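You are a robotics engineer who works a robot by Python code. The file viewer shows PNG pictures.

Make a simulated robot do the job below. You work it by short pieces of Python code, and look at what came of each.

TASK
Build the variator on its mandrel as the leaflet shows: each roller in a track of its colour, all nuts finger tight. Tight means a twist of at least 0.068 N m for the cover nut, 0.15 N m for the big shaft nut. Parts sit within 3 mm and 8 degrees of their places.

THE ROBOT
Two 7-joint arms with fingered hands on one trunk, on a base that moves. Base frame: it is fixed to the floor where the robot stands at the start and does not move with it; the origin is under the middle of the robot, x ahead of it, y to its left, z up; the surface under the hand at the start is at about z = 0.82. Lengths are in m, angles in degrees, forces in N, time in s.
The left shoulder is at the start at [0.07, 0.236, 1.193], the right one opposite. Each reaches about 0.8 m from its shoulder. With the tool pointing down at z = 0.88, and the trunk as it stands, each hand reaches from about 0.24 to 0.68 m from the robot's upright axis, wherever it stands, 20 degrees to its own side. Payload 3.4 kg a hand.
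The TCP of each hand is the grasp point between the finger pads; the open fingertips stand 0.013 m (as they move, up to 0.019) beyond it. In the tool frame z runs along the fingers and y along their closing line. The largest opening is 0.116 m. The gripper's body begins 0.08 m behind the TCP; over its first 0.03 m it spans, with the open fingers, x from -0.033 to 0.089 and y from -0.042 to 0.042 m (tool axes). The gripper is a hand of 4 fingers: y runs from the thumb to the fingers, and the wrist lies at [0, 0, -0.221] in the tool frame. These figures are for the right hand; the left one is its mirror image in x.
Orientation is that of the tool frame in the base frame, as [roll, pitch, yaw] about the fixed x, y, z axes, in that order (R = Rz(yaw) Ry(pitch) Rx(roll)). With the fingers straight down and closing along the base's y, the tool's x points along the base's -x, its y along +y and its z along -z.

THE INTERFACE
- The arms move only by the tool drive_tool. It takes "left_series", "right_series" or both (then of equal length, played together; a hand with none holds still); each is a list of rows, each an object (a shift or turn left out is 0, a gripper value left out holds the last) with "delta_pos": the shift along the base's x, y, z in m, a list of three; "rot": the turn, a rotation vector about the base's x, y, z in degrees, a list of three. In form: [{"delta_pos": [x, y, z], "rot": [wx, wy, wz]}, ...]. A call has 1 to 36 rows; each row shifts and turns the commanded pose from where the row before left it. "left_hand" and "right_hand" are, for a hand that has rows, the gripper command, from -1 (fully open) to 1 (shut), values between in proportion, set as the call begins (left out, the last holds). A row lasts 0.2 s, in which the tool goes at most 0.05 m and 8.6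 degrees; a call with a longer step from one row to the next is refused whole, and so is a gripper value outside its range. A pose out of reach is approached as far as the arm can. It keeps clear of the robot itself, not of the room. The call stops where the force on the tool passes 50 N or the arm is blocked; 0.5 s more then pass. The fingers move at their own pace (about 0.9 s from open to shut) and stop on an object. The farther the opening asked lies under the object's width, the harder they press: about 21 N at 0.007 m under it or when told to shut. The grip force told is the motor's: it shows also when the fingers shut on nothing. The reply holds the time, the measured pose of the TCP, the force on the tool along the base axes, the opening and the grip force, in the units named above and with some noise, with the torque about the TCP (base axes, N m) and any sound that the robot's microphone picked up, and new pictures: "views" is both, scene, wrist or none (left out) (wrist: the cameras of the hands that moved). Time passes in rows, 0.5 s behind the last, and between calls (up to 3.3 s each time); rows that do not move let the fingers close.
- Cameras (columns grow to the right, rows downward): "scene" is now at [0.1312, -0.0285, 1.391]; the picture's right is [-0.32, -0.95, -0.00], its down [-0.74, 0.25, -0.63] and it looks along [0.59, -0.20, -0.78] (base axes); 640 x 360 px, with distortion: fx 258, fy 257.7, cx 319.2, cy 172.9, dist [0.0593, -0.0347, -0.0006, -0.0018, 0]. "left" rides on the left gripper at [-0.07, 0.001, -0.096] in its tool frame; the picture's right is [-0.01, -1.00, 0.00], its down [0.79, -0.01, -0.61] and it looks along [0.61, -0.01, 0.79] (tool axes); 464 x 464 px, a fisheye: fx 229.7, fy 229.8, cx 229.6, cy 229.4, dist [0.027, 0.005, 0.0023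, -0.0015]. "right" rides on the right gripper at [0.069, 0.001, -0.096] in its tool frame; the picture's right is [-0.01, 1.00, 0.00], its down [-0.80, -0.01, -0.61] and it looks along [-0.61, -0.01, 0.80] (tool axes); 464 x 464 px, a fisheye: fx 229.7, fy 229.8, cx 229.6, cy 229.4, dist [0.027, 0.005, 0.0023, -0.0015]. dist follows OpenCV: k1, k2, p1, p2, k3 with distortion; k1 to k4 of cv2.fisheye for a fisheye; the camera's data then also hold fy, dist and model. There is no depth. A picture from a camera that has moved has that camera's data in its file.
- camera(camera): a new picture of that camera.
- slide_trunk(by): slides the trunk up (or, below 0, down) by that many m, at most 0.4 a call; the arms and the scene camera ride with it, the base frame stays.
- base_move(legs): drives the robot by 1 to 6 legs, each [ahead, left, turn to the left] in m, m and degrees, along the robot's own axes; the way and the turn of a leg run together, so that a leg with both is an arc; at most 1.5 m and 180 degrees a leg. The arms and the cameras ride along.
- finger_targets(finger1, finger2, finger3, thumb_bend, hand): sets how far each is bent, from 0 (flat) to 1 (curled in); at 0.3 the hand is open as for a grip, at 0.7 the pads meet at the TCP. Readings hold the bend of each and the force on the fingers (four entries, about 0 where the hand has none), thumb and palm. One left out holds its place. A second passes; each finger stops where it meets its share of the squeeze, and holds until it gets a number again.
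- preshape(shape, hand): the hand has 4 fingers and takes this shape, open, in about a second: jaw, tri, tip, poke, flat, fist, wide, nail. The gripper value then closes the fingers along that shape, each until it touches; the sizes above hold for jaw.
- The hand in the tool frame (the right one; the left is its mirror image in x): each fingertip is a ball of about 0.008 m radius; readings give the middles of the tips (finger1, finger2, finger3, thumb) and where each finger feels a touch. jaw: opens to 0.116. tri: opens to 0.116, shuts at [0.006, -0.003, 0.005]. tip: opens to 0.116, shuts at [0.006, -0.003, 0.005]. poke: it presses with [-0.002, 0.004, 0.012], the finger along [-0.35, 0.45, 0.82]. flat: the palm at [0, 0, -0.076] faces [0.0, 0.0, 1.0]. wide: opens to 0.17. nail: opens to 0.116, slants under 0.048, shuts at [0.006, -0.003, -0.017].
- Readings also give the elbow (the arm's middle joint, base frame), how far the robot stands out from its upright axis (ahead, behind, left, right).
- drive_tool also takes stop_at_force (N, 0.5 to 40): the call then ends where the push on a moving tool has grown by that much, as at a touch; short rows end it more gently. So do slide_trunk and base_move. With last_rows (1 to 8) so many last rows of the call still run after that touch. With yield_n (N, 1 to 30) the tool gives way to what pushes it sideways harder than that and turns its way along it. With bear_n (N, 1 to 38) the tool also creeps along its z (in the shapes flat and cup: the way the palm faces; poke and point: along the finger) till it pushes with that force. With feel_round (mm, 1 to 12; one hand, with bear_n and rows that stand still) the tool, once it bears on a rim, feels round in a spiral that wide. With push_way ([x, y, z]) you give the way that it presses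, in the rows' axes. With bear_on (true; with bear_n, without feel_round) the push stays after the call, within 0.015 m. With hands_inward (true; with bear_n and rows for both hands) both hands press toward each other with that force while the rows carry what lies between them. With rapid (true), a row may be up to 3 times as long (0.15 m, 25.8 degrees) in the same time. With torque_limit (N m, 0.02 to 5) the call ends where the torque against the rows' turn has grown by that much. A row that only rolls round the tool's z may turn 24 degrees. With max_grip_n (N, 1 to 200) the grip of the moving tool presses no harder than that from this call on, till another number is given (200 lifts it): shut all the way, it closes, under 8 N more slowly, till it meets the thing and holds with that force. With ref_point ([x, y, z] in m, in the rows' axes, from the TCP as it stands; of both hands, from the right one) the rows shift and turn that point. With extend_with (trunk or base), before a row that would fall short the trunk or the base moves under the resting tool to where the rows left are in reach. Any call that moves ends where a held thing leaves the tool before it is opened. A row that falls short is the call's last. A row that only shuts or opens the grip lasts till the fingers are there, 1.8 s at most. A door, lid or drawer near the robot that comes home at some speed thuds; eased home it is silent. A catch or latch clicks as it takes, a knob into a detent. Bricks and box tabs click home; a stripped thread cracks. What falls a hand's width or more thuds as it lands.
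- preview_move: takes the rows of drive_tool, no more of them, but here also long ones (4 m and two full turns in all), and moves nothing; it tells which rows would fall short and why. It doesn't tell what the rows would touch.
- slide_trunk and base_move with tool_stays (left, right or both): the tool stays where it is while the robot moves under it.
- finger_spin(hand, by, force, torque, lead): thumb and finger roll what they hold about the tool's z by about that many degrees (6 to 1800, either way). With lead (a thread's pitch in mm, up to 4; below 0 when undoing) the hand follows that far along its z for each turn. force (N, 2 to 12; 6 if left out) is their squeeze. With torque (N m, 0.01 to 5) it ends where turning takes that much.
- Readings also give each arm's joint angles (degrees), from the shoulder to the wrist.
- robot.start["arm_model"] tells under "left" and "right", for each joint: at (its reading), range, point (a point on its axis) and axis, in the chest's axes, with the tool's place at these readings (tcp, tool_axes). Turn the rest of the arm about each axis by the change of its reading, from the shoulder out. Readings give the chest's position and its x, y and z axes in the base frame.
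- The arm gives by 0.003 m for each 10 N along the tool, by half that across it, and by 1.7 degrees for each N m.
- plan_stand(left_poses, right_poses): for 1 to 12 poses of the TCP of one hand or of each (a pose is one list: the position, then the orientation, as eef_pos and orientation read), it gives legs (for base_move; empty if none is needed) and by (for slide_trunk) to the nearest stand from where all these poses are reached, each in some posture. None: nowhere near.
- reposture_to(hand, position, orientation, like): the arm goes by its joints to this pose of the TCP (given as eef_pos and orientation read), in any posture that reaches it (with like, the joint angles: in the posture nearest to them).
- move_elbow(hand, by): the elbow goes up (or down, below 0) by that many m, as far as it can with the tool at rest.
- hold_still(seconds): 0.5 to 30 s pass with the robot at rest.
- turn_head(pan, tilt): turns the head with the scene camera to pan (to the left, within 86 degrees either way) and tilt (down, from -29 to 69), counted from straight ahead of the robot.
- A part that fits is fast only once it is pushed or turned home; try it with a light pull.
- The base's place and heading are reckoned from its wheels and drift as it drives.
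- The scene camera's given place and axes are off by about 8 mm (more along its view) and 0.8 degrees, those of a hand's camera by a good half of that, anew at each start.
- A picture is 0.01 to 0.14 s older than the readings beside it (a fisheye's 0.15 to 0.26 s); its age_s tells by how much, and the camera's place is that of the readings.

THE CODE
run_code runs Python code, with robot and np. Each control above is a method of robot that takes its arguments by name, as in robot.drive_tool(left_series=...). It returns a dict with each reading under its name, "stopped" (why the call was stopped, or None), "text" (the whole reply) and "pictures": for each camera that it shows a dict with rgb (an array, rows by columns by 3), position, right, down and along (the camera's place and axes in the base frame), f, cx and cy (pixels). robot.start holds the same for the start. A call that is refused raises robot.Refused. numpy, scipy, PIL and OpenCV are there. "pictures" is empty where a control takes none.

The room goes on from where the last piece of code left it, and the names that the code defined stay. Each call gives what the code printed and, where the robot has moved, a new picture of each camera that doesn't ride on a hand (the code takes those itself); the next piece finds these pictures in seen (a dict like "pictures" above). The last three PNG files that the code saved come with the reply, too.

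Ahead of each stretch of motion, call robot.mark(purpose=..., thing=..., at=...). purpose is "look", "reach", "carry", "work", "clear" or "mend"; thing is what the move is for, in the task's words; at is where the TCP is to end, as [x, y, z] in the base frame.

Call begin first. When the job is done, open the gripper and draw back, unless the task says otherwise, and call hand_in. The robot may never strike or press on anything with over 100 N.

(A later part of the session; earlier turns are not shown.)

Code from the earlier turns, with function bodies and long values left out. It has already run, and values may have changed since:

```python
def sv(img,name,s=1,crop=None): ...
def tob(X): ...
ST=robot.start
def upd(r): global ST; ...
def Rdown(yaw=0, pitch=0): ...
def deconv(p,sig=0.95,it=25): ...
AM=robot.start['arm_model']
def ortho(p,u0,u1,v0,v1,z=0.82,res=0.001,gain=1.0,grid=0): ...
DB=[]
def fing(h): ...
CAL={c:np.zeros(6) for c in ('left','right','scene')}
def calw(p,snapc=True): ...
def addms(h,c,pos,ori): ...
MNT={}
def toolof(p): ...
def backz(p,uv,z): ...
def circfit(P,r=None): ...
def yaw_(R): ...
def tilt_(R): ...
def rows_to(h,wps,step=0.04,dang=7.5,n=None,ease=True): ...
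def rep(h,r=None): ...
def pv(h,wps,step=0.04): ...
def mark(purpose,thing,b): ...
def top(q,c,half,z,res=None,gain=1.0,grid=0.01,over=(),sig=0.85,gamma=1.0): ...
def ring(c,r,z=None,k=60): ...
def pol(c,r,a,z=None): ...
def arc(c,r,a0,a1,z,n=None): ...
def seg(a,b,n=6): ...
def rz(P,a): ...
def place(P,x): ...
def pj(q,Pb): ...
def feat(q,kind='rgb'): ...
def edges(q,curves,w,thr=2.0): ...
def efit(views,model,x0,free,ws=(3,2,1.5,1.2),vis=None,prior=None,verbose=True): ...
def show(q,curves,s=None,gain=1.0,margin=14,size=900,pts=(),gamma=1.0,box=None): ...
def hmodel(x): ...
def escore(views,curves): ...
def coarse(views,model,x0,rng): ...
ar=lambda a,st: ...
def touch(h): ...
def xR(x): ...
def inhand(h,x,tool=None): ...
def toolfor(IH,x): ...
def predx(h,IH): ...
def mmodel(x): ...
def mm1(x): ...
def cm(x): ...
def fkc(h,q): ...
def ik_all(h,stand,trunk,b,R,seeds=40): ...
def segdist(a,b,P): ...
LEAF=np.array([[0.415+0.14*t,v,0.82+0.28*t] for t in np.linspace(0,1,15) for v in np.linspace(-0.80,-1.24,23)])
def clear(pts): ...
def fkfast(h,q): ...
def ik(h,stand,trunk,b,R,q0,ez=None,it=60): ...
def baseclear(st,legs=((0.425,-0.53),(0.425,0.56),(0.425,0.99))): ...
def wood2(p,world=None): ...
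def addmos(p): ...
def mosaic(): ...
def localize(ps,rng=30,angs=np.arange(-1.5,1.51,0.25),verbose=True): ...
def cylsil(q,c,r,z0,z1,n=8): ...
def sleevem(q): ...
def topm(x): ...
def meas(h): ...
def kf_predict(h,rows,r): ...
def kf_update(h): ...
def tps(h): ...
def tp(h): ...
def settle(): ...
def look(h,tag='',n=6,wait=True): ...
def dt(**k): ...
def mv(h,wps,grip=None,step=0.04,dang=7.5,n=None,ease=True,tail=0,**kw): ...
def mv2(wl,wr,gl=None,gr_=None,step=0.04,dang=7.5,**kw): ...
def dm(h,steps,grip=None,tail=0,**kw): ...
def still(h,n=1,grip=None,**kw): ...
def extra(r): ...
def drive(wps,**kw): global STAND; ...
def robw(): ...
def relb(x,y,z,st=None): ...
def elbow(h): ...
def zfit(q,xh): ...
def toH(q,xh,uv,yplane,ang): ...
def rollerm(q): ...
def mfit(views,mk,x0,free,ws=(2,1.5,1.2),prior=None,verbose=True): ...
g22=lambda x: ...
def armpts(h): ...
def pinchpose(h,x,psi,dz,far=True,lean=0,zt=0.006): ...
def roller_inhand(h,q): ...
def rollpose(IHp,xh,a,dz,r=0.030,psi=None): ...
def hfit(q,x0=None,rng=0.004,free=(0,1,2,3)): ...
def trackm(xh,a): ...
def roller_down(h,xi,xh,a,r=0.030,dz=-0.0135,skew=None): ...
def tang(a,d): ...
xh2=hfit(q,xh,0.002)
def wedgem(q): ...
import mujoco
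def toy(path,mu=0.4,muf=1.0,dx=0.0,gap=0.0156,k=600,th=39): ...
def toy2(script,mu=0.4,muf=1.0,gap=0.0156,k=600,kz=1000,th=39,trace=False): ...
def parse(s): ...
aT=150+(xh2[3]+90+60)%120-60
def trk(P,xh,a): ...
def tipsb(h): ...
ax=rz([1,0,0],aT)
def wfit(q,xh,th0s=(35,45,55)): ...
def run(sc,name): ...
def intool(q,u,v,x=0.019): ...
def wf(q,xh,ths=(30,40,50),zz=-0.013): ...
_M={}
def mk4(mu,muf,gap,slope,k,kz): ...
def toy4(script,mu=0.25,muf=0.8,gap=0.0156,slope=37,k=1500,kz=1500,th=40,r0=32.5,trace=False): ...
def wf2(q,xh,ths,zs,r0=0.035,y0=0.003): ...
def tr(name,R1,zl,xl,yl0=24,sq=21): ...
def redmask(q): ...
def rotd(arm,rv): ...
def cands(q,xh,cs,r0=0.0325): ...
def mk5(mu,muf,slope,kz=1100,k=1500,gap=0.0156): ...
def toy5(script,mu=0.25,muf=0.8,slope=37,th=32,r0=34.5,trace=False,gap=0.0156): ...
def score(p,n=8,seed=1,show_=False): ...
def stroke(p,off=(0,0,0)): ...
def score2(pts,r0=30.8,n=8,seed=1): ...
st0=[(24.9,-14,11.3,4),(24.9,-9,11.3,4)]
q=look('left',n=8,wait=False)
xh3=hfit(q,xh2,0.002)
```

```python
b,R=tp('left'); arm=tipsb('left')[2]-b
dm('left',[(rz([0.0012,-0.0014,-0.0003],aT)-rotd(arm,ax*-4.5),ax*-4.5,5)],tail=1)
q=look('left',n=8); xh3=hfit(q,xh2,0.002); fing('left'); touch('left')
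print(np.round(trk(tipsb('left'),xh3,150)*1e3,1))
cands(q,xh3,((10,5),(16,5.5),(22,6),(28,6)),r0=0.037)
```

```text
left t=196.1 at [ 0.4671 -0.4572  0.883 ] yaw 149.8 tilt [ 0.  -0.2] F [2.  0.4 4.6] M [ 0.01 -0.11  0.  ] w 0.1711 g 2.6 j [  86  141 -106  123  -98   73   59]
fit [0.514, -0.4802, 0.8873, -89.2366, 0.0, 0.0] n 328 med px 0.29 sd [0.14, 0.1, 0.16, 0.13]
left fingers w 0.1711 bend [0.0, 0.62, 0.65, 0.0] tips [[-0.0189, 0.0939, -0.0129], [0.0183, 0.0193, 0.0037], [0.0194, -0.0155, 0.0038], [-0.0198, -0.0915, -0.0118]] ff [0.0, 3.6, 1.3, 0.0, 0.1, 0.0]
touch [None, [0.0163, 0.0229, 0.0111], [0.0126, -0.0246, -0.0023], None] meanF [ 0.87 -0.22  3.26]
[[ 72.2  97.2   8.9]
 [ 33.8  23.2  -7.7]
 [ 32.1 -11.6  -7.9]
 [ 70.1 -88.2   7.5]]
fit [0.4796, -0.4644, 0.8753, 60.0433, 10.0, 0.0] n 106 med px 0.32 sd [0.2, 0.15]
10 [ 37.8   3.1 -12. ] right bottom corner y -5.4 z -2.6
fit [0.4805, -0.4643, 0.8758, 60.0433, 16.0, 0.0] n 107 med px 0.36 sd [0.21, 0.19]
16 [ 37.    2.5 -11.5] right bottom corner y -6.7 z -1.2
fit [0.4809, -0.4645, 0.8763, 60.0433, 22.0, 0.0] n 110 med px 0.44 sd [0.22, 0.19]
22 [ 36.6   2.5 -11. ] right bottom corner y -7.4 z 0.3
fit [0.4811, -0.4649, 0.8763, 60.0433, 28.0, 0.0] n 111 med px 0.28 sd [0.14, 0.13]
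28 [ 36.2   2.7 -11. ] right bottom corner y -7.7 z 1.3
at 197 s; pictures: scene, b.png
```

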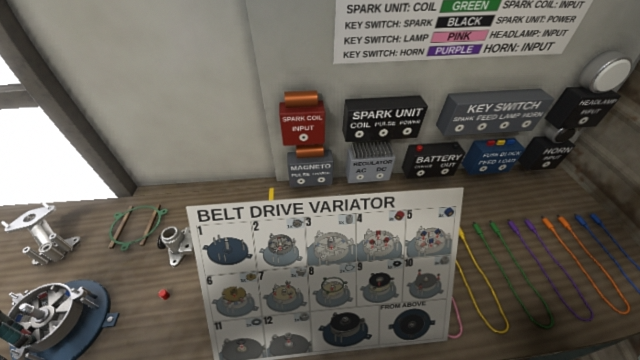

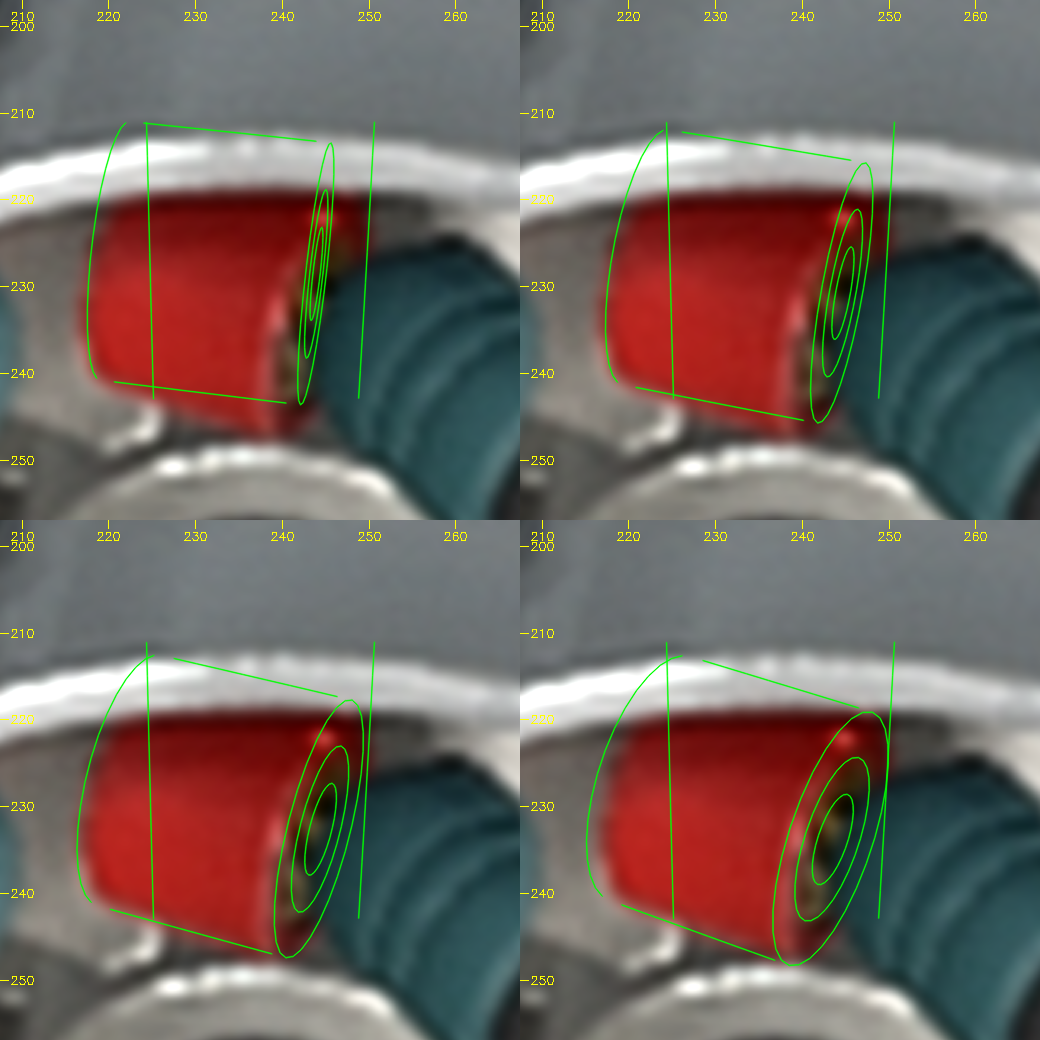

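```python
import re
src4='''def mk4(mu,muf,gap,slope,k,kz):
    key=(mu,muf,gap,slope,k,kz)
    if key in _M: return _M[key]
    g2=gap/2
    def fb(n,s): return f'<body name="{n}"><joint name="{n}x" type="slide" axis="1 0 0" damping="8"/><joint name="{n}y" type="slide" axis="0 1 0" damping="8"/><joint name="{n}z" type="slide" axis="0 0 1" damping="8"/><geom type="capsule" fromto="0 0 0 0 {s*0.010} 0.024" size="0.0079" mass="0.03" priority="1" friction="{muf} 0.002 0.0001" contype="2" conaffinity="1"/></body>'
    ac=lambda n:f'<position joint="{n}x" kp="2000"/><position joint="{n}y" kp="{k}"/><position joint="{n}z" kp="{kz}"/>'
    s=np.radians(slope); L=0.0105/np.sin(s)/2; cx=0.033+L*np.cos(s)+0.002*np.sin(s); cz=-0.0105+L*np.sin(s)-0.002*np.cos(s); xe=0.033+2*L*np.cos(s)
    xml=f"""<mujoco><option timestep="0.0005" cone="elliptic" impratio="5"/><default><geom solref="0.004 1" condim="4" friction="{mu} 0.0005 0.0001"/></default><worldbody>
    <geom type="box" size="0.03 0.015 0.01" pos="0.035 {g2+0.015} -0.01"/><geom type="box" size="0.03 0.015 0.01" pos="0.035 {-g2-0.015} -0.01"/><geom type="box" size="0.03 0.015 0.005" pos="0.035 0 -0.0155"/>
    <geom type="cylinder" size="0.019 0.01" pos="0 0 -0.0062"/>
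    <geom type="box" size="{L} 0.008 0.002" pos="{cx} 0 {cz}" euler="0 {-slope} 0"/><geom type="box" size="0.005 0.008 0.002" pos="{xe+0.005} 0 -0.002"/>
    <geom type="box" size="0.005 0.0025 0.007" pos="{0.0478*0.866} {-0.0239} 0.007" euler="0 0 -30"/>
    <body name="r"><freejoint/><geom type="cylinder" size="0.009 0.007" euler="90 0 0" mass="0.012"/></body>{fb('a',1)}{fb('b',-1)}
    </worldbody><actuator>{ac('a')}{ac('b')}</actuator></mujoco>"""
    m=mujoco.MjModel.from_xml_string(xml); _M[key]=(m,mujoco.MjData(m)); return _M[key]'''
exec(src4); _M.clear()
def pre(x1,zl): 
    L=(33.8,23.2,zl); return [L+(x1,-14,9),L+(x1,-9.5,9),L+(31.8,-9,8.3),L+(32.5,-11.3,8.8)]
print(toy4(pre(27,9.5),0.3,0.9,slope=35,th=40,r0=33.3,kz=1100,trace=True))
E=[(mu,muf,sl) for mu in (0.2,0.3,0.38) for muf,sl in ((0.8,33),(1.1,38))]
for x1 in (27,28.5):
  for zl in (9.3,10.5):
    P=pre(x1,zl); Lc=(33.8,10.5,zl); Rn=(32.5,-11.3,8.8)
    opts={'hold':[], 'A release':[(33.8,23,zl+7,31.5,-14,16)],'A inboard':[(28,23,zl,27,-11.3,8.8),(28,23,20,27,-13,20)],
      'pinch':[Lc+Rn],'B':[Lc+Rn,(33.8,22,zl,32.5,-13.5,8.8),(30,22,20,29,-14,20)],
      'C':[Lc+Rn,(29.8,8.5,zl-1,28.5,-13.3,7.8),(29.8,22,zl-1,28.5,-18,8.5),(30,22,20,29,-18,20)],
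      'C0':[Lc+Rn,(29.8,10.5,zl-1,28.5,-11.3,7.8),(29.8,22,zl-1,28.5,-18,8.5),(30,22,20,29,-18,20)],
      'C hold':[Lc+Rn,(29.8,10.,zl-1,28.5,-11.8,7.8)]}
    for k,o in opts.items():
        out=[toy4(P+o,mu,muf,slope=sl,th=40,r0=33.3,kz=1100) for mu,muf,sl in E]
        print(x1,zl,'%-10s'%k,' '.join('%3d/%4.1f/%4.1f/%4.1f'%o[:4] for o in out))
```

```text
[33.5  2.8  4.8] 38 [ 0.   0.   0.3  0.2  3.6 -0.9]
[37.2  3.2  5.9] 29 [ 0.   0.   0.3  2.   3.7 -1.6]
[38.2  2.8  6.2] 22 [ 0.   0.   0.3  0.9  1.1 -0.4]
(np.float64(21.88462636189026), np.float64(38.245235571366926), np.float64(2.8206418671215996), np.float64(6.2364770419719395), np.float64(4.531854873261315))
27 9.3 hold        22/38.5/ 2.8/ 6.0  20/37.7/ 2.9/ 6.6  23/38.3/ 2.8/ 5.9  20/37.6/ 2.8/ 6.5  25/38.2/ 2.9/ 5.9  19/37.5/ 2.7/ 6.4
27 9.3 A release    0/28.0/ 0.5/-1.5   0/28.0/ 0.1/-1.5   0/28.8/ 0.5/-1.5   0/28.5/-0.1/-1.5   0/29.9/ 0.3/-1.5   0/29.4/ 0.1/-1.5
27 9.3 A inboard   47/32.0/ 1.2/ 3.5  45/32.3/ 1.4/ 3.5  45/32.9/ 1.3/ 3.5  45/31.8/ 1.4/ 3.5  45/33.4/ 1.4/ 3.5  44/32.3/ 1.5/ 3.5
27 9.3 pinch        1/37.9/-0.0/ 5.8   2/37.2/ 0.1/ 6.4   1/37.8/ 0.0/ 5.8   2/37.1/ 0.1/ 6.4   2/37.6/ 0.0/ 5.8   2/37.0/ 0.1/ 6.3
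27 9.3 B            0/28.0/ 0.6/-1.5   0/28.0/ 0.5/-1.5   0/28.0/ 0.7/-1.5   0/28.0/ 0.7/-1.5   0/29.4/ 0.7/-1.5   0/28.4/ 0.7/-1.5
27 9.3 C            0/28.0/-0.4/-1.5   0/28.0/-0.1/-1.5   0/28.0/-0.5/-1.5   0/28.0/-0.2/-1.5   0/28.0/-0.6/-1.5   0/28.0/-0.6/-1.5
27 9.3 C0           0/28.0/ 0.6/-1.5   0/28.0/-0.1/-1.5   0/28.0/ 0.7/-1.5   0/28.0/-0.2/-1.5   0/28.2/ 0.2/-1.5   0/28.0/-0.3/-1.5
27 9.3 C hold       1/35.0/-0.5/ 5.2   1/34.2/-0.5/ 5.7   2/34.9/-0.5/ 5.3   1/34.1/-0.5/ 5.8   2/34.8/-0.5/ 5.4   1/34.2/-0.5/ 5.8
27 10.5 hold        22/38.5/ 2.8/ 6.0  20/37.7/ 2.9/ 6.6  23/38.3/ 2.8/ 5.9  20/37.6/ 2.8/ 6.5  25/38.2/ 2.9/ 5.9  19/37.5/ 2.7/ 6.4
27 10.5 A release    0/28.0/ 0.5/-1.5   0/28.0/ 0.1/-1.5   0/28.8/ 0.5/-1.5   0/28.5/-0.1/-1.5   0/29.9/ 0.3/-1.5   0/29.4/ 0.1/-1.5
27 10.5 A inboard   47/32.0/ 1.2/ 3.5  45/32.3/ 1.4/ 3.5  45/32.9/ 1.3/ 3.5  45/31.8/ 1.4/ 3.5  45/33.4/ 1.4/ 3.5  44/32.3/ 1.5/ 3.5
27 10.5 pinch        0/38.1/-0.1/ 6.2   0/37.2/ 0.1/ 6.6   0/38.0/-0.0/ 6.1   0/37.1/ 0.1/ 6.5   0/37.9/-0.0/ 6.1   0/37.1/ 0.1/ 6.4
27 10.5 B            0/28.0/ 0.7/-1.5   0/28.0/ 0.7/-1.5   0/28.0/ 0.7/-1.5   0/28.0/ 0.7/-1.5   0/29.4/ 0.7/-1.5   0/29.0/ 0.7/-1.5
27 10.5 C            0/28.0/-0.4/-1.5   0/28.0/-0.4/-1.5   0/28.0/-0.5/-1.5   0/28.0/-0.3/-1.5   0/28.1/-0.5/-1.5   0/28.0/-0.5/-1.5
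27 10.5 C0           0/28.0/ 0.6/-1.5   0/28.0/ 0.1/-1.5   0/28.0/ 0.7/-1.5   0/28.0/-0.3/-1.5   0/28.0/ 0.3/-1.5   0/28.8/-0.2/-1.5
27 10.5 C hold       0/35.1/-0.7/ 5.4   0/34.1/-0.7/ 5.7   0/35.0/-0.7/ 5.4   0/34.1/-0.7/ 5.8   0/34.9/-0.7/ 5.5   0/34.1/-0.7/ 5.7
28.5 9.3 hold        25/37.2/ 2.8/ 5.6  24/36.4/ 2.9/ 5.9  26/36.9/ 2.9/ 5.6  26/36.3/ 3.0/ 5.9  27/36.7/ 2.9/ 5.6  26/36.1/ 2.9/ 5.7
28.5 9.3 A release   49/32.7/ 1.1/ 3.5   0/29.0/ 0.3/-1.5  42/33.7/ 1.6/ 3.6   0/28.7/-0.1/-1.5  37/34.4/ 1.9/ 3.9  22/34.6/ 2.1/ 4.5
28.5 9.3 A inboard   44/32.4/ 1.5/ 3.5  44/31.7/ 1.4/ 3.5  46/33.3/ 1.3/ 3.5  42/31.7/ 1.6/ 3.6  45/33.5/ 1.4/ 3.5  45/32.3/ 1.4/ 3.5
28.5 9.3 pinch        2/36.6/ 0.1/ 5.6   2/35.8/ 0.1/ 5.7   2/36.3/ 0.1/ 5.5   2/35.7/ 0.2/ 5.8   2/36.2/ 0.1/ 5.2   2/35.6/ 0.2/ 5.7
28.5 9.3 B            0/28.0/ 0.6/-1.5   0/28.0/ 0.5/-1.5   0/28.0/ 0.7/-1.5   0/28.5/ 0.5/-1.5   0/28.0/ 0.7/-1.5   0/28.0/ 0.4/-1.5
28.5 9.3 C            0/28.0/-0.5/-1.5   0/28.0/-0.3/-1.5   0/28.0/-0.5/-1.5   0/28.0/-0.3/-1.5   0/28.0/-0.6/-1.5   0/28.0/-0.5/-1.5
28.5 9.3 C0           0/28.0/ 0.3/-1.5   0/28.0/-0.1/-1.5   0/28.0/ 0.1/-1.5   0/29.2/-0.1/-1.5   0/28.1/-0.4/-1.5   0/28.0/ 0.1/-1.5
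28.5 9.3 C hold       2/33.6/-0.5/ 5.0   2/32.9/-0.5/ 5.2   2/33.5/-0.5/ 5.0   2/32.9/-0.5/ 5.4   2/33.4/-0.5/ 4.8   2/32.9/-0.4/ 5.4
28.5 10.5 hold        25/37.2/ 2.8/ 5.6  24/36.4/ 2.9/ 5.9  26/36.9/ 2.9/ 5.6  26/36.3/ 3.0/ 5.9  27/36.7/ 2.9/ 5.6  26/36.1/ 2.9/ 5.7
28.5 10.5 A release   49/32.7/ 1.1/ 3.5   0/29.0/ 0.3/-1.5  42/33.7/ 1.6/ 3.6   0/28.7/-0.1/-1.5  37/34.4/ 1.9/ 3.9  22/34.6/ 2.1/ 4.5
28.5 10.5 A inboard   44/32.4/ 1.5/ 3.5  44/31.7/ 1.4/ 3.5  46/33.3/ 1.3/ 3.5  42/31.7/ 1.6/ 3.6  45/33.5/ 1.4/ 3.5  45/32.3/ 1.4/ 3.5
28.5 10.5 pinch        0/36.7/ 0.1/ 5.7   0/35.8/ 0.1/ 5.8   0/36.4/ 0.1/ 5.6   0/35.7/ 0.2/ 5.9   0/36.3/ 0.1/ 5.3   0/35.7/ 0.2/ 5.8
28.5 10.5 B            0/28.0/ 0.7/-1.5   0/28.0/ 0.7/-1.5   0/28.0/ 0.8/-1.5   0/28.0/ 0.7/-1.5   0/28.5/ 0.5/-1.5   0/28.8/ 0.7/-1.5
28.5 10.5 C            0/28.0/-0.5/-1.5   0/28.0/-0.1/-1.5   0/28.0/-0.6/-1.5   0/28.0/-0.6/-1.5   0/28.0/-0.6/-1.5   0/28.0/-0.3/-1.5
28.5 10.5 C0           0/28.0/ 0.5/-1.5   0/28.0/-0.2/-1.5   0/28.0/ 0.0/-1.5   0/28.0/-0.0/-1.5   0/28.0/-0.3/-1.5   0/28.1/-0.1/-1.5
28.5 10.5 C hold       1/33.6/-0.6/ 5.0   1/32.9/-0.6/ 5.2   1/33.5/-0.6/ 5.0   1/32.9/-0.6/ 5.4   1/33.4/-0.6/ 4.8   1/32.9/-0.6/ 5.3
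at 197 s; pictures: none, as the robot has not moved
```

```python
b,R=tp('left'); arm=tipsb('left')[2]-b
dm('left',[(-rotd(arm,ax*2.6),ax*2.6,2)],tail=0)
fing('left'); touch('left')
upd(robot.finger_targets(hand='left',finger2=0.695))
q=look('left',n=8); xh3=hfit(q,xh2,0.002); fing('left'); touch('left')
print(np.round(trk(tipsb('left'),xh3,150)*1e3,1))
cands(q,xh3,((2,6),(10,6),(17,6),(24,6)),r0=0.036)
```

```text
left t=198.0 at [ 0.468  -0.4577  0.8833] yaw 149.9 tilt [-0.8 -2. ] F [-0.1 -1.5  1.7] M [-0.03 -0.04 -0.02] w 0.1711 g 1.5 j [  87  140 -106  121  -95   74   57] STOP: stopped in row 2 (left hand): the held thing left the tool; the commanded pose is now the measured one
left fingers w 0.1711 bend [0.0, 0.61, 0.65, 0.0] tips [[-0.0189, 0.0939, -0.0129], [0.0196, 0.0206, 0.0052], [0.0194, -0.0155, 0.0038], [-0.0198, -0.0915, -0.0118]] ff [0.1, 0.1, 2.2, 0.0, 0.0, 0.0]
touch [None, None, [0.0138, -0.0229, 0.0014], None] meanF None
fit [0.5143, -0.4801, 0.8856, -89.9982, 0.0, 0.0] n 340 med px 0.27 sd [0.12, 0.1, 0.14, 0.12]
left fingers w 0.1711 bend [0.0, 0.66, 0.65, 0.0] tips [[-0.0189, 0.0939, -0.0129], [0.0187, 0.013, 0.0059], [0.019, -0.016, 0.0026], [-0.0198, -0.0915, -0.0118]] ff [0.0, 3.7, 2.1, 0.0, 0.0, 0.1]
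touch [None, [0.018, 0.0087, 0.0079], [0.0163, -0.0148, 0.0051], None] meanF [-0.25 -0.92  4.05]
[[ 70.4  97.1  13.9]
 [ 32.6  17.   -7.6]
 [ 32.2 -12.1  -5.4]
 [ 71.  -88.1   6. ]]
fit [0.4812, -0.4654, 0.8746, 60.0433, 2.0, 0.0] n 100 med px 0.25 sd [0.3, 0.2]
2 [ 36.1   3.8 -11. ] right bottom corner y -3.5 z -2.8
fit [0.483, -0.4659, 0.8746, 60.0433, 10.0, 0.0] n 109 med px 0.46 sd [0.18, 0.17]
10 [ 34.3   3.3 -11. ] right bottom corner y -5.2 z -1.6
fit [0.483, -0.4649, 0.8746, 60.0433, 17.0, 0.0] n 103 med px 0.44 sd [0.23, 0.18]
17 [ 34.7   2.5 -11. ] right bottom corner y -6.8 z -0.6
fit [0.4832, -0.4637, 0.8746, 60.0433, 24.0, 0.0] n 99 med px 0.36 sd [0.2, 0.16]
24 [ 35.1   1.4 -11. ] right bottom corner y -8.7 z 0.6
at 200 s; pictures: scene, b.png
```

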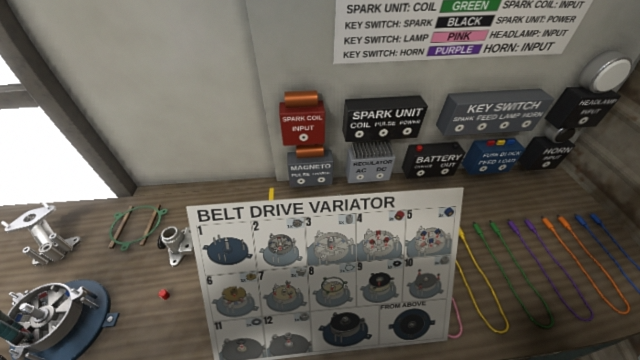

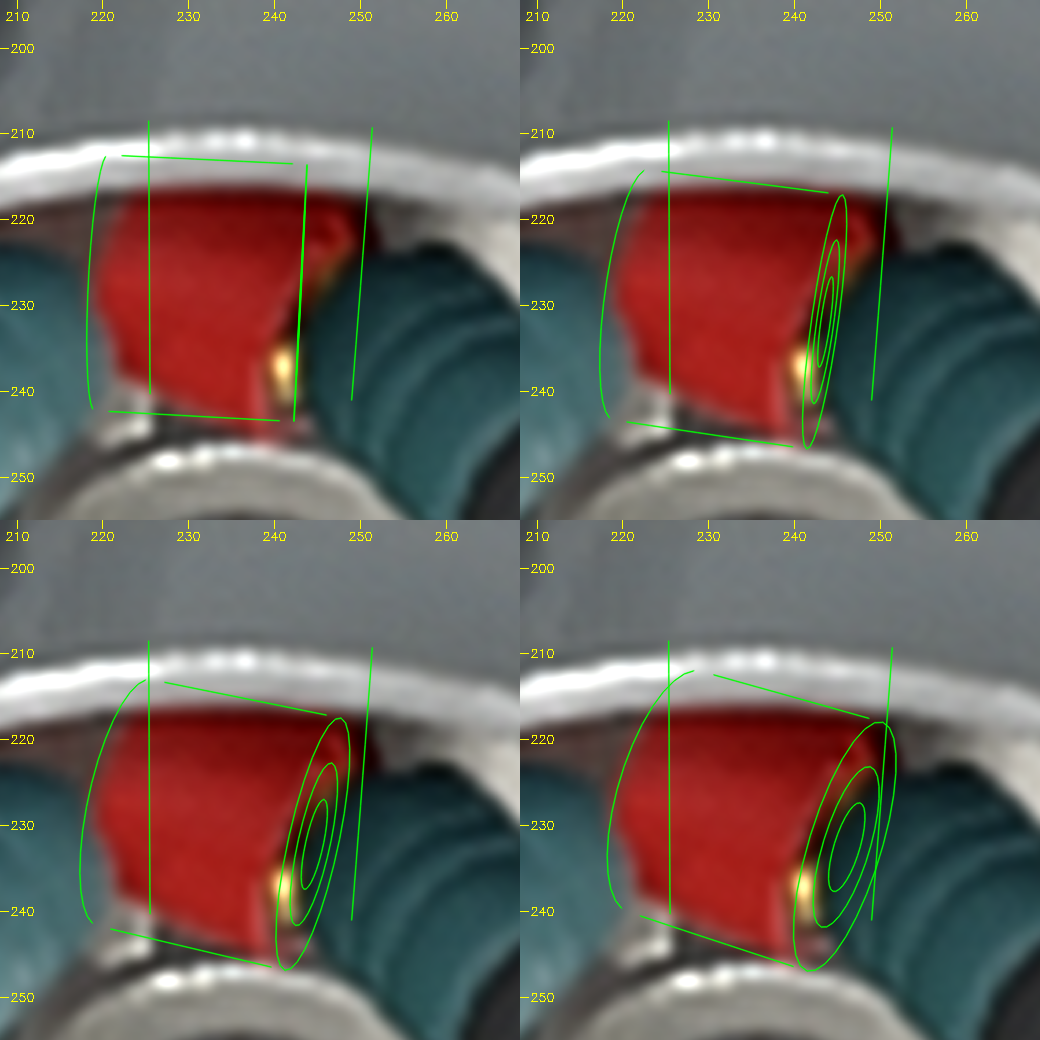

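```python
dm('left',[(rz([-0.001,0,0.003],aT),0,3),(rz([-0.002,0,0.003],aT),0,3)],tail=1)
q=look('left',n=8); xh3=hfit(q,xh2,0.002); fing('left'); touch('left')
print(np.round(trk(tipsb('left'),xh3,150)*1e3,1))
cands(q,xh3,((2,11),(10,11),(17,11),(24,11)),r0=0.033)
```

```text
left t=202.2 at [ 0.4706 -0.4592  0.8893] yaw 149.9 tilt [-0.8 -2. ] F [-0.1  0.1  0.2] M [-0.03 -0.06  0.  ] w 0.1711 g 3.1 j [  86  140 -105  121  -94   75   57]
fit [0.5146, -0.4803, 0.8873, -90.1517, 0.0, 0.0] n 336 med px 0.27 sd [0.11, 0.09, 0.16, 0.12]
left fingers w 0.1711 bend [0.0, 0.67, 0.66, 0.0] tips [[-0.0189, 0.0939, -0.0129], [0.0188, 0.0131, 0.0056], [0.0187, -0.0129, 0.0062], [-0.0198, -0.0915, -0.0118]] ff [0.1, 3.4, 3.3, 0.1, 0.1, 0.0]
touch [None, [0.0179, 0.0063, 0.0064], [0.0185, -0.0081, 0.0067], None] meanF [-0.06  0.31  0.03]
[[ 67.1  96.9  18.1]
 [ 29.4  16.7  -3.2]
 [ 29.5  -9.2  -4.8]
 [ 68.3 -88.4  10. ]]
fit [0.4866, -0.4667, 0.8813, 60.0433, 2.0, 0.0] n 111 med px 0.24 sd [0.39, 0.24]
2 [31.   2.3 -6. ] right bottom corner y -5.0 z 2.2
fit [0.4836, -0.4651, 0.8813, 60.0433, 10.0, 0.0] n 103 med px 0.53 sd [0.18, 0.16]
10 [34.4  2.4 -6. ] right bottom corner y -6.0 z 3.4
fit [0.4838, -0.4643, 0.8813, 60.0433, 17.0, 0.0] n 96 med px 0.36 sd [0.19, 0.14]
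17 [34.6  1.5 -6. ] right bottom corner y -7.8 z 4.4
fit [0.4838, -0.4625, 0.8813, 60.0433, 24.0, 0.0] n 87 med px 0.39 sd [0.19, 0.19]
24 [35.6  0.  -6. ] right bottom corner y -10.0 z 5.6
at 203 s; pictures: scene, b.png
```

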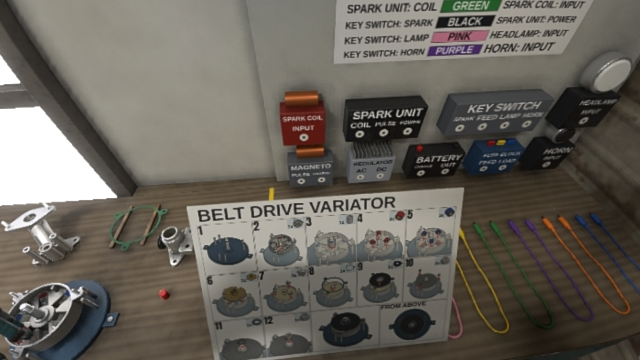

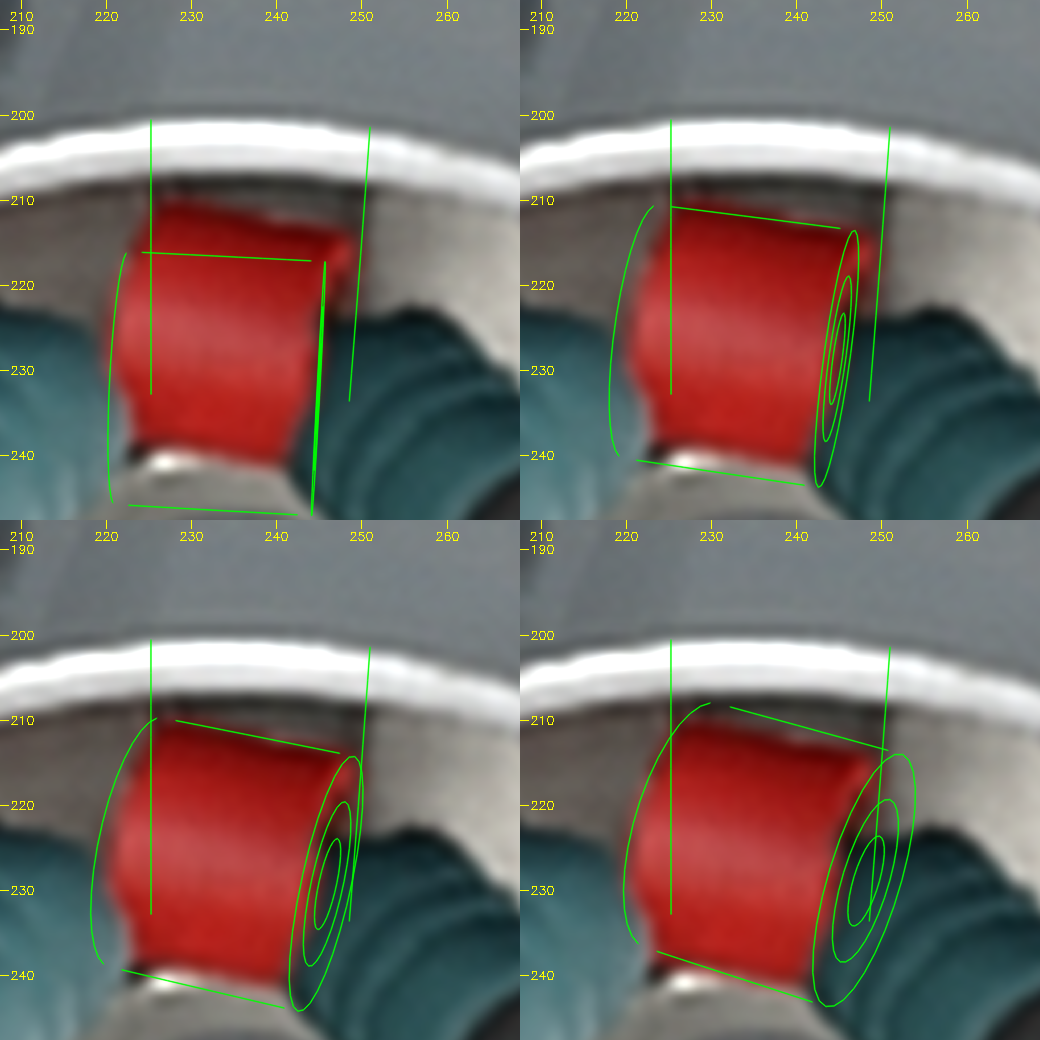

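```python
for z0 in (7,9):
    x0=np.r_[xh3[:3]+rz([0.031+(z0-7)*0.001,0.0018,-0.017+z0*1e-3],aT),aT-90,12,0]
    x1=coarse([q],wedgem(q),x0,{0:ar(0.003,0.0005),1:ar(0.002,0.0005)}); x=mfit([q],wedgem,x1,[0,1,2,4],ws=(1.5,1.2)); print(np.round(trk(x[:3],xh3,150)*1e3+[0,0,17],1))
b,R=tp('left'); arm=tipsb('left')[1:3].mean(0)-b
dm('left',[(rz([0,-0.0002,-0.0022],aT),0,3),(rz([0,-0.0016,-0.0016],aT)-rotd(arm,ax*2),ax*2,3)],tail=1,stop_at_force=3)
q=look('left',n=8); xh3=hfit(q,xh2,0.002); fing('left'); touch('left')
print(np.round(trk(tipsb('left'),xh3,150)*1e3,1))
cands(q,xh3,((2,4),(8,4),(14,4),(20,4)),r0=0.031)
```

```text
fit [0.4906, -0.4685, 0.8703, 60.0433, 3.7969, 0.0] n 113 med px 0.27 sd [1.07, 0.55, 1.57, 1.16]
[26.7  1.7 -0. ]
fit [0.4857, -0.4661, 0.8783, 60.0433, 3.4242, 0.0] n 114 med px 0.28 sd [1.49, 0.75, 2.21, 1.01]
[32.1  2.2  8. ]
left t=204.3 at [ 0.4721 -0.4574  0.8853] yaw 150.0 tilt [-1.7 -3.8] F [-0.2 -0.6 -0.5] M [-0.03 -0.01 -0.01] w 0.1711 g 3.1 j [  86  138 -105  119  -93   75   56]
fit [0.5147, -0.4801, 0.8867, -90.0709, 0.0, 0.0] n 336 med px 0.27 sd [0.11, 0.08, 0.14, 0.12]
left fingers w 0.1711 bend [0.0, 0.66, 0.67, 0.0] tips [[-0.0189, 0.0939, -0.0129], [0.0188, 0.0131, 0.0056], [0.019, -0.0129, 0.0045], [-0.0198, -0.0915, -0.0118]] ff [0.1, 3.3, 2.5, 0.1, 0.0, 0.0]
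touch [None, [0.0179, 0.0063, 0.0061], [0.0186, -0.0081, 0.0068], None] meanF [-0.23 -0.72  0.14]
[[ 67.5  94.4  17.7]
 [ 29.8  15.   -6.2]
 [ 29.6 -11.   -6.9]
 [ 68.6 -90.5   3.6]]
fit [0.4871, -0.4654, 0.8737, 60.0433, 2.0, 0.0] n 107 med px 0.40 sd [0.2, 0.14]
2 [ 31.3   1.2 -13. ] right bottom corner y -6.1 z -4.8
fit [0.4865, -0.4654, 0.8737, 60.0433, 8.0, 0.0] n 104 med px 0.60 sd [0.26, 0.18]
8 [ 31.8   1.4 -13. ] right bottom corner y -6.8 z -3.9
fit [0.4864, -0.4648, 0.8737, 60.0433, 14.0, 0.0] n 86 med px 0.44 sd [0.21, 0.17]
14 [ 32.2   0.9 -13. ] right bottom corner y -8.1 z -3.0
fit [0.4862, -0.4641, 0.8737, 60.0433, 20.0, 0.0] n 80 med px 0.40 sd [0.18, 0.18]
20 [ 32.8   0.4 -13. ] right bottom corner y -9.2 z -2.1
at 205 s; pictures: scene, b.png
```

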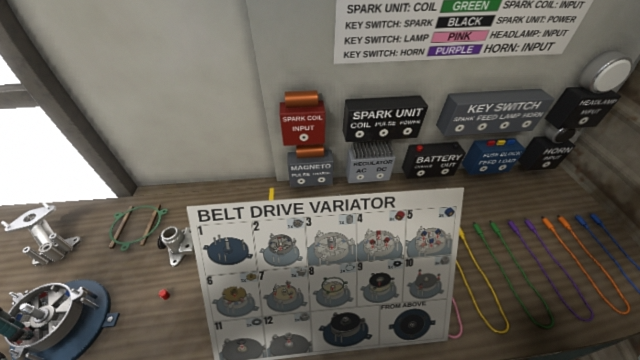

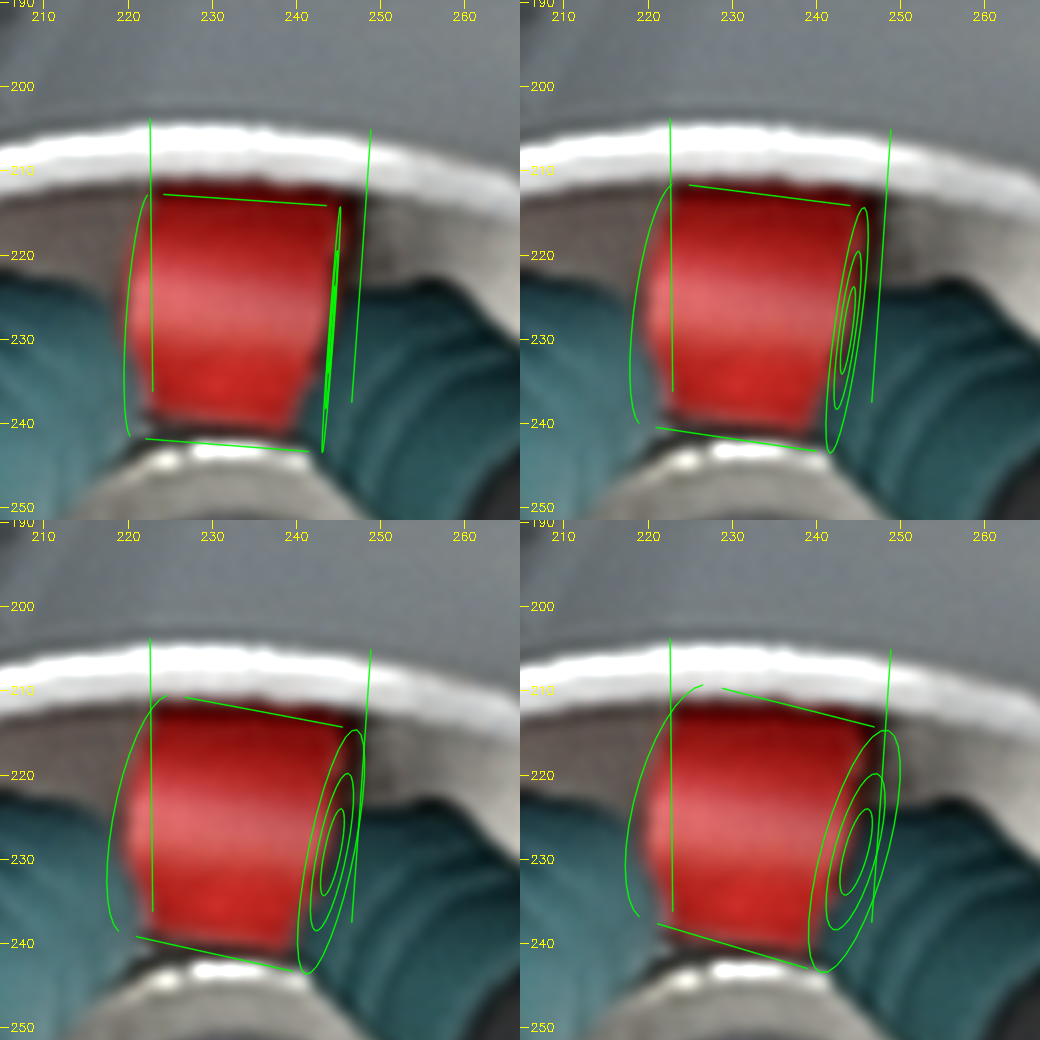

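```python
dm('left',[(rz([0,-0.0006,-0.0012],aT),0,2)],tail=0)
upd(robot.finger_targets(hand='left',finger2=0.62,finger3=0.635))
fing('left')
q=look('left',n=8); xh3=hfit(q,xh2,0.002); fing('left'); touch('left')
cands(q,xh3,((0,-1.5),(8,2),(20,4),(40,4)),r0=0.029)
```

```text
left t=205.5 at [ 0.4722 -0.4566  0.8839] yaw 150.0 tilt [-1.7 -3.7] F [-0.2  0.1  2.6] M [ 0.01 -0.06  0.02] w 0.1711 g 4.2 j [  86  138 -105  119  -93   75   56]
left fingers w 0.1711 bend [0.0, 0.62, 0.65, 0.0] tips [[-0.0189, 0.0939, -0.0129], [0.0191, 0.0185, 0.0063], [0.0184, -0.014, 0.0064], [-0.0198, -0.0915, -0.0118]] ff [0.1, 0.0, 4.5, 0.1, 0.1, 0.1]
fit [0.515, -0.4802, 0.8861, -89.3772, 0.0, 0.0] n 349 med px 0.29 sd [0.11, 0.09, 0.14, 0.11]
left fingers w 0.1711 bend [0.0, 0.62, 0.63, 0.0] tips [[-0.0189, 0.0939, -0.0129], [0.0191, 0.0185, 0.0063], [0.0187, -0.0171, 0.0038], [-0.0198, -0.0915, -0.0118]] ff [0.0, 0.0, 1.4, 0.0, 0.0, 0.0]
touch [None, None, [0.0135, -0.0218, 0.0054], None] meanF [ 0.61 -0.05  1.73]
fit [0.49, -0.4657, 0.8676, 60.0433, 0.0, 0.0] n 121 med px 0.28 sd [0.17, 0.11]
0 [ 28.9  -0.4 -18.5] right bottom corner y -7.4 z -10.5
fit [0.489, -0.4657, 0.8711, 60.0433, 8.0, 0.0] n 118 med px 0.45 sd [0.22, 0.17]
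8 [ 29.8   0.1 -15. ] right bottom corner y -8.1 z -5.9
fit [0.4868, -0.4641, 0.8731, 60.0433, 20.0, 0.0] n 97 med px 0.37 sd [0.2, 0.2]
20 [ 32.5  -0.2 -13. ] right bottom corner y -9.8 z -2.1
fit [0.4871, -0.465, 0.8731, 60.0433, 40.0, 0.0] n 79 med px 0.34 sd [0.26, 0.19]
40 [ 31.8   0.4 -13. ] right bottom corner y -10.8 z 1.6
at 208 s; pictures: scene, b.png
```

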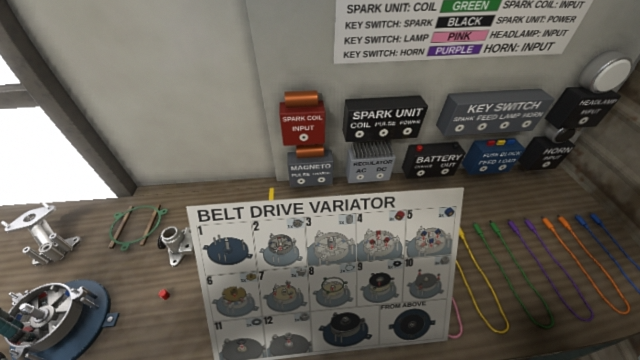

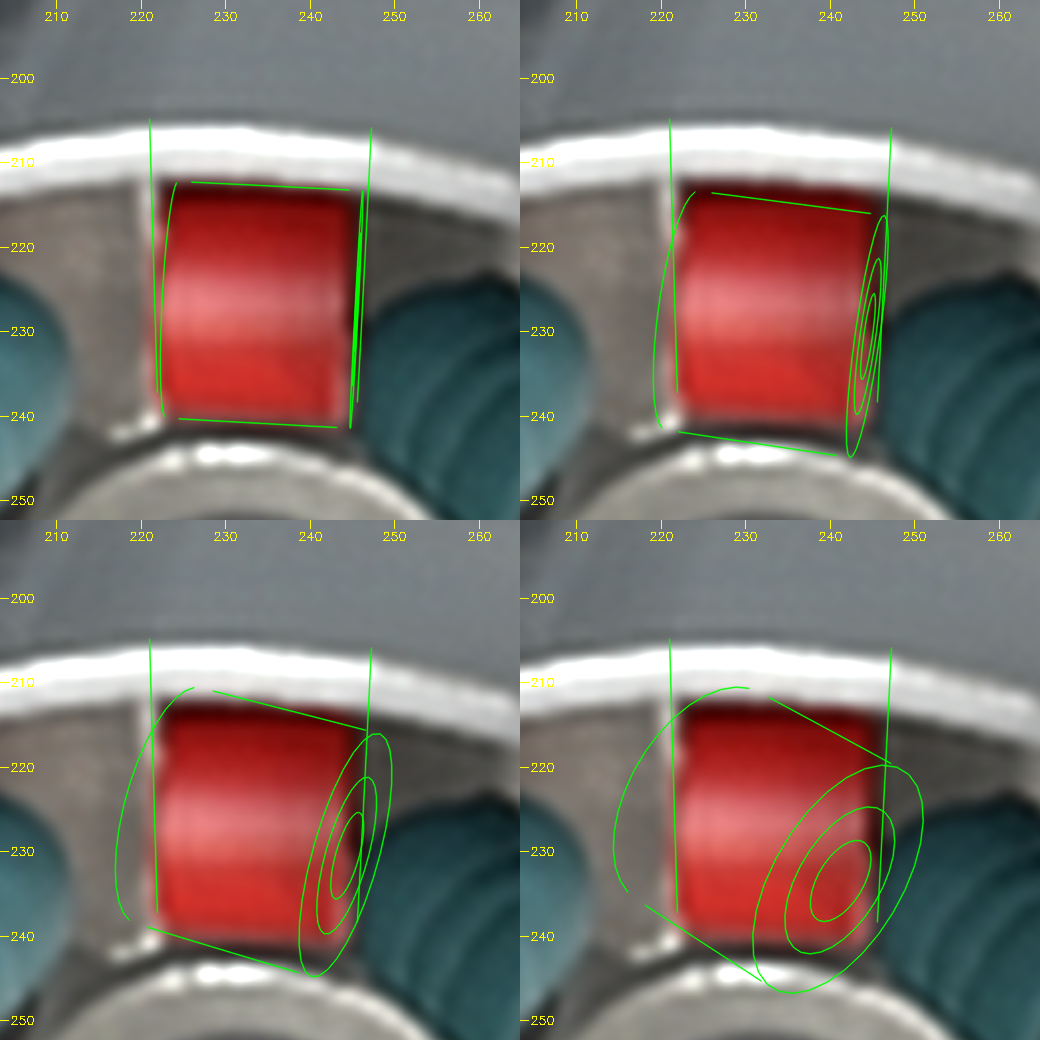

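```python
b,R=tp('left')
mark('clear','red roller',b+[0,0,0.07])
mv('left',[(b+[0.0015,-0.0008,0.02],None),(b+[0,0,0.07],Rdown(150))])
print(ST['trunk travel left (down, up)'],ST['chest position'],robw(),LEAF if np.size(LEAF)<40 else np.shape(LEAF))
print({k:np.round(v,4) for k,v in CAL.items()}, MNT.keys())
print(AM['left']['range'],AM['right']['range'],ST['right_joint angles'])
print([(p['id'],p['cam'],p['stand'],p.get('tag')) for p in DB if p['cam']=='scene'])
```

```text
left t=208.8 at [ 0.4721 -0.4567  0.9539] yaw 150.0 tilt [-0. -0.] F [ 0.5 -0.1  0. ] M [-0.01  0.02  0.  ] w 0.1711 g 0.1 j [ 86 143 -92 125 -90  84  58]
[-0.699, 0.241] [-0.0559, -0.9659, 1.1927] (np.float64(0.17988097686782184), np.float64(-0.9399700092682315), np.float64(-16.063274732075254)) (345, 3)
{'left': array([-0.0001,  0.0049, -0.0034, -0.0018, -0.0051, -0.0025]), 'right': array([-0.0029, -0.0011,  0.0036, -0.0079, -0.0033,  0.001 ]), 'scene': array([-0.0041,  0.0022,  0.0073, -0.0106, -0.0005, -0.0067])} dict_keys(['left', 'right'])
[[-66.0, 170.0], [-23.0, 147.0], [-147.0, 147.0], [2.0, 144.0], [-164.0, 164.0], [-115.0, 115.0], [-172.0, 172.0]] [[-66.0, 170.0], [-23.0, 147.0], [-147.0, 147.0], [2.0, 144.0], [-164.0, 164.0], [-115.0, 115.0], [-172.0, 172.0]] [-43.2, 73.1, 69.8, 140.8, -78.3, 115.3, 83.0]
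[(0, 'scene', 0, 'S0'), (1, 'scene', 0, 'S1'), (4, 'scene', 1, 'S2'), (8, 'scene', 1, 'S3'), (13, 'scene', 1, ''), (16, 'scene', 1, ''), (19, 'scene', 1, ''), (22, 'scene', 2, ''), (28, 'scene', 2, ''), (34, 'scene', 2, ''), (36, 'scene', 2, ''), (40, 'scene', 2, ''), (42, 'scene', 2, ''), (45, 'scene', 2, ''), (49, 'scene', 2, ''), (50, 'scene', 3, ''), (57, 'scene', 3, '')]
at 209 s; pictures: scene
```

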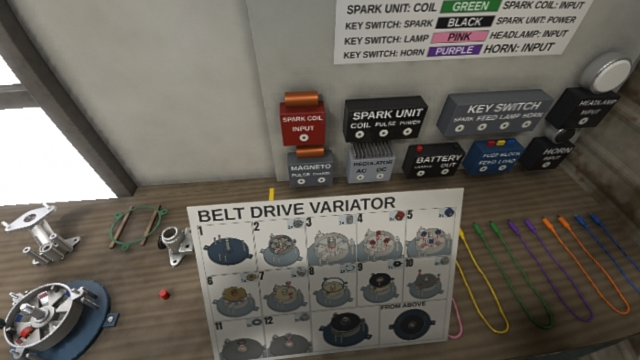

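```python
for i in (0,1,4,8,13,16,19,22,28,34,36,40,42,45,49,50):
    p=calw(DB[i]); print(i,np.round(tob(p['position']),2),np.round(tob(p['along']),2))
p=calw(DB[8]); sv(ortho(deconv(p,0.55,12),0.38,0.88,-0.2,0.8,0.825,0.0007,1.3,0.05),'a.png')
p=calw(DB[22]); sv(ortho(deconv(p,0.55,12),0.38,0.88,-0.75,0.25,0.825,0.0007,1.3,0.05),'b.png')
```

```text
0 [ 0.14 -0.    1.38] [ 0.62 -0.05 -0.79]
1 [ 0.11 -0.07  1.4 ] [ 0.44 -0.59 -0.68]
4 [ 0.13 -0.64  1.4 ] [ 0.26 -0.69 -0.68]
8 [ 0.18 -0.55  1.38] [ 0.61 -0.01 -0.8 ]
13 [ 0.17 -0.55  1.38] [ 0.61 -0.01 -0.8 ]
16 [ 0.17 -0.55  1.38] [ 0.61 -0.01 -0.79]
19 [ 0.17 -0.55  1.38] [ 0.61 -0.01 -0.79]
22 [ 0.33 -0.26  1.38] [ 0.54 -0.27 -0.8 ]
28 [ 0.33 -0.26  1.38] [ 0.55 -0.27 -0.79]
34 [ 0.33 -0.26  1.38] [ 0.55 -0.27 -0.79]
36 [ 0.33 -0.26  1.38] [ 0.55 -0.27 -0.79]
40 [ 0.33 -0.26  1.38] [ 0.55 -0.26 -0.8 ]
42 [ 0.33 -0.26  1.38] [ 0.55 -0.26 -0.8 ]
45 [ 0.33 -0.26  1.39] [ 0.55 -0.26 -0.8 ]
49 [ 0.33 -0.26  1.39] [ 0.55 -0.27 -0.79]
50 [ 0.31 -0.97  1.38] [ 0.58 -0.16 -0.79]
at 209 s; pictures: a.png, b.png
```

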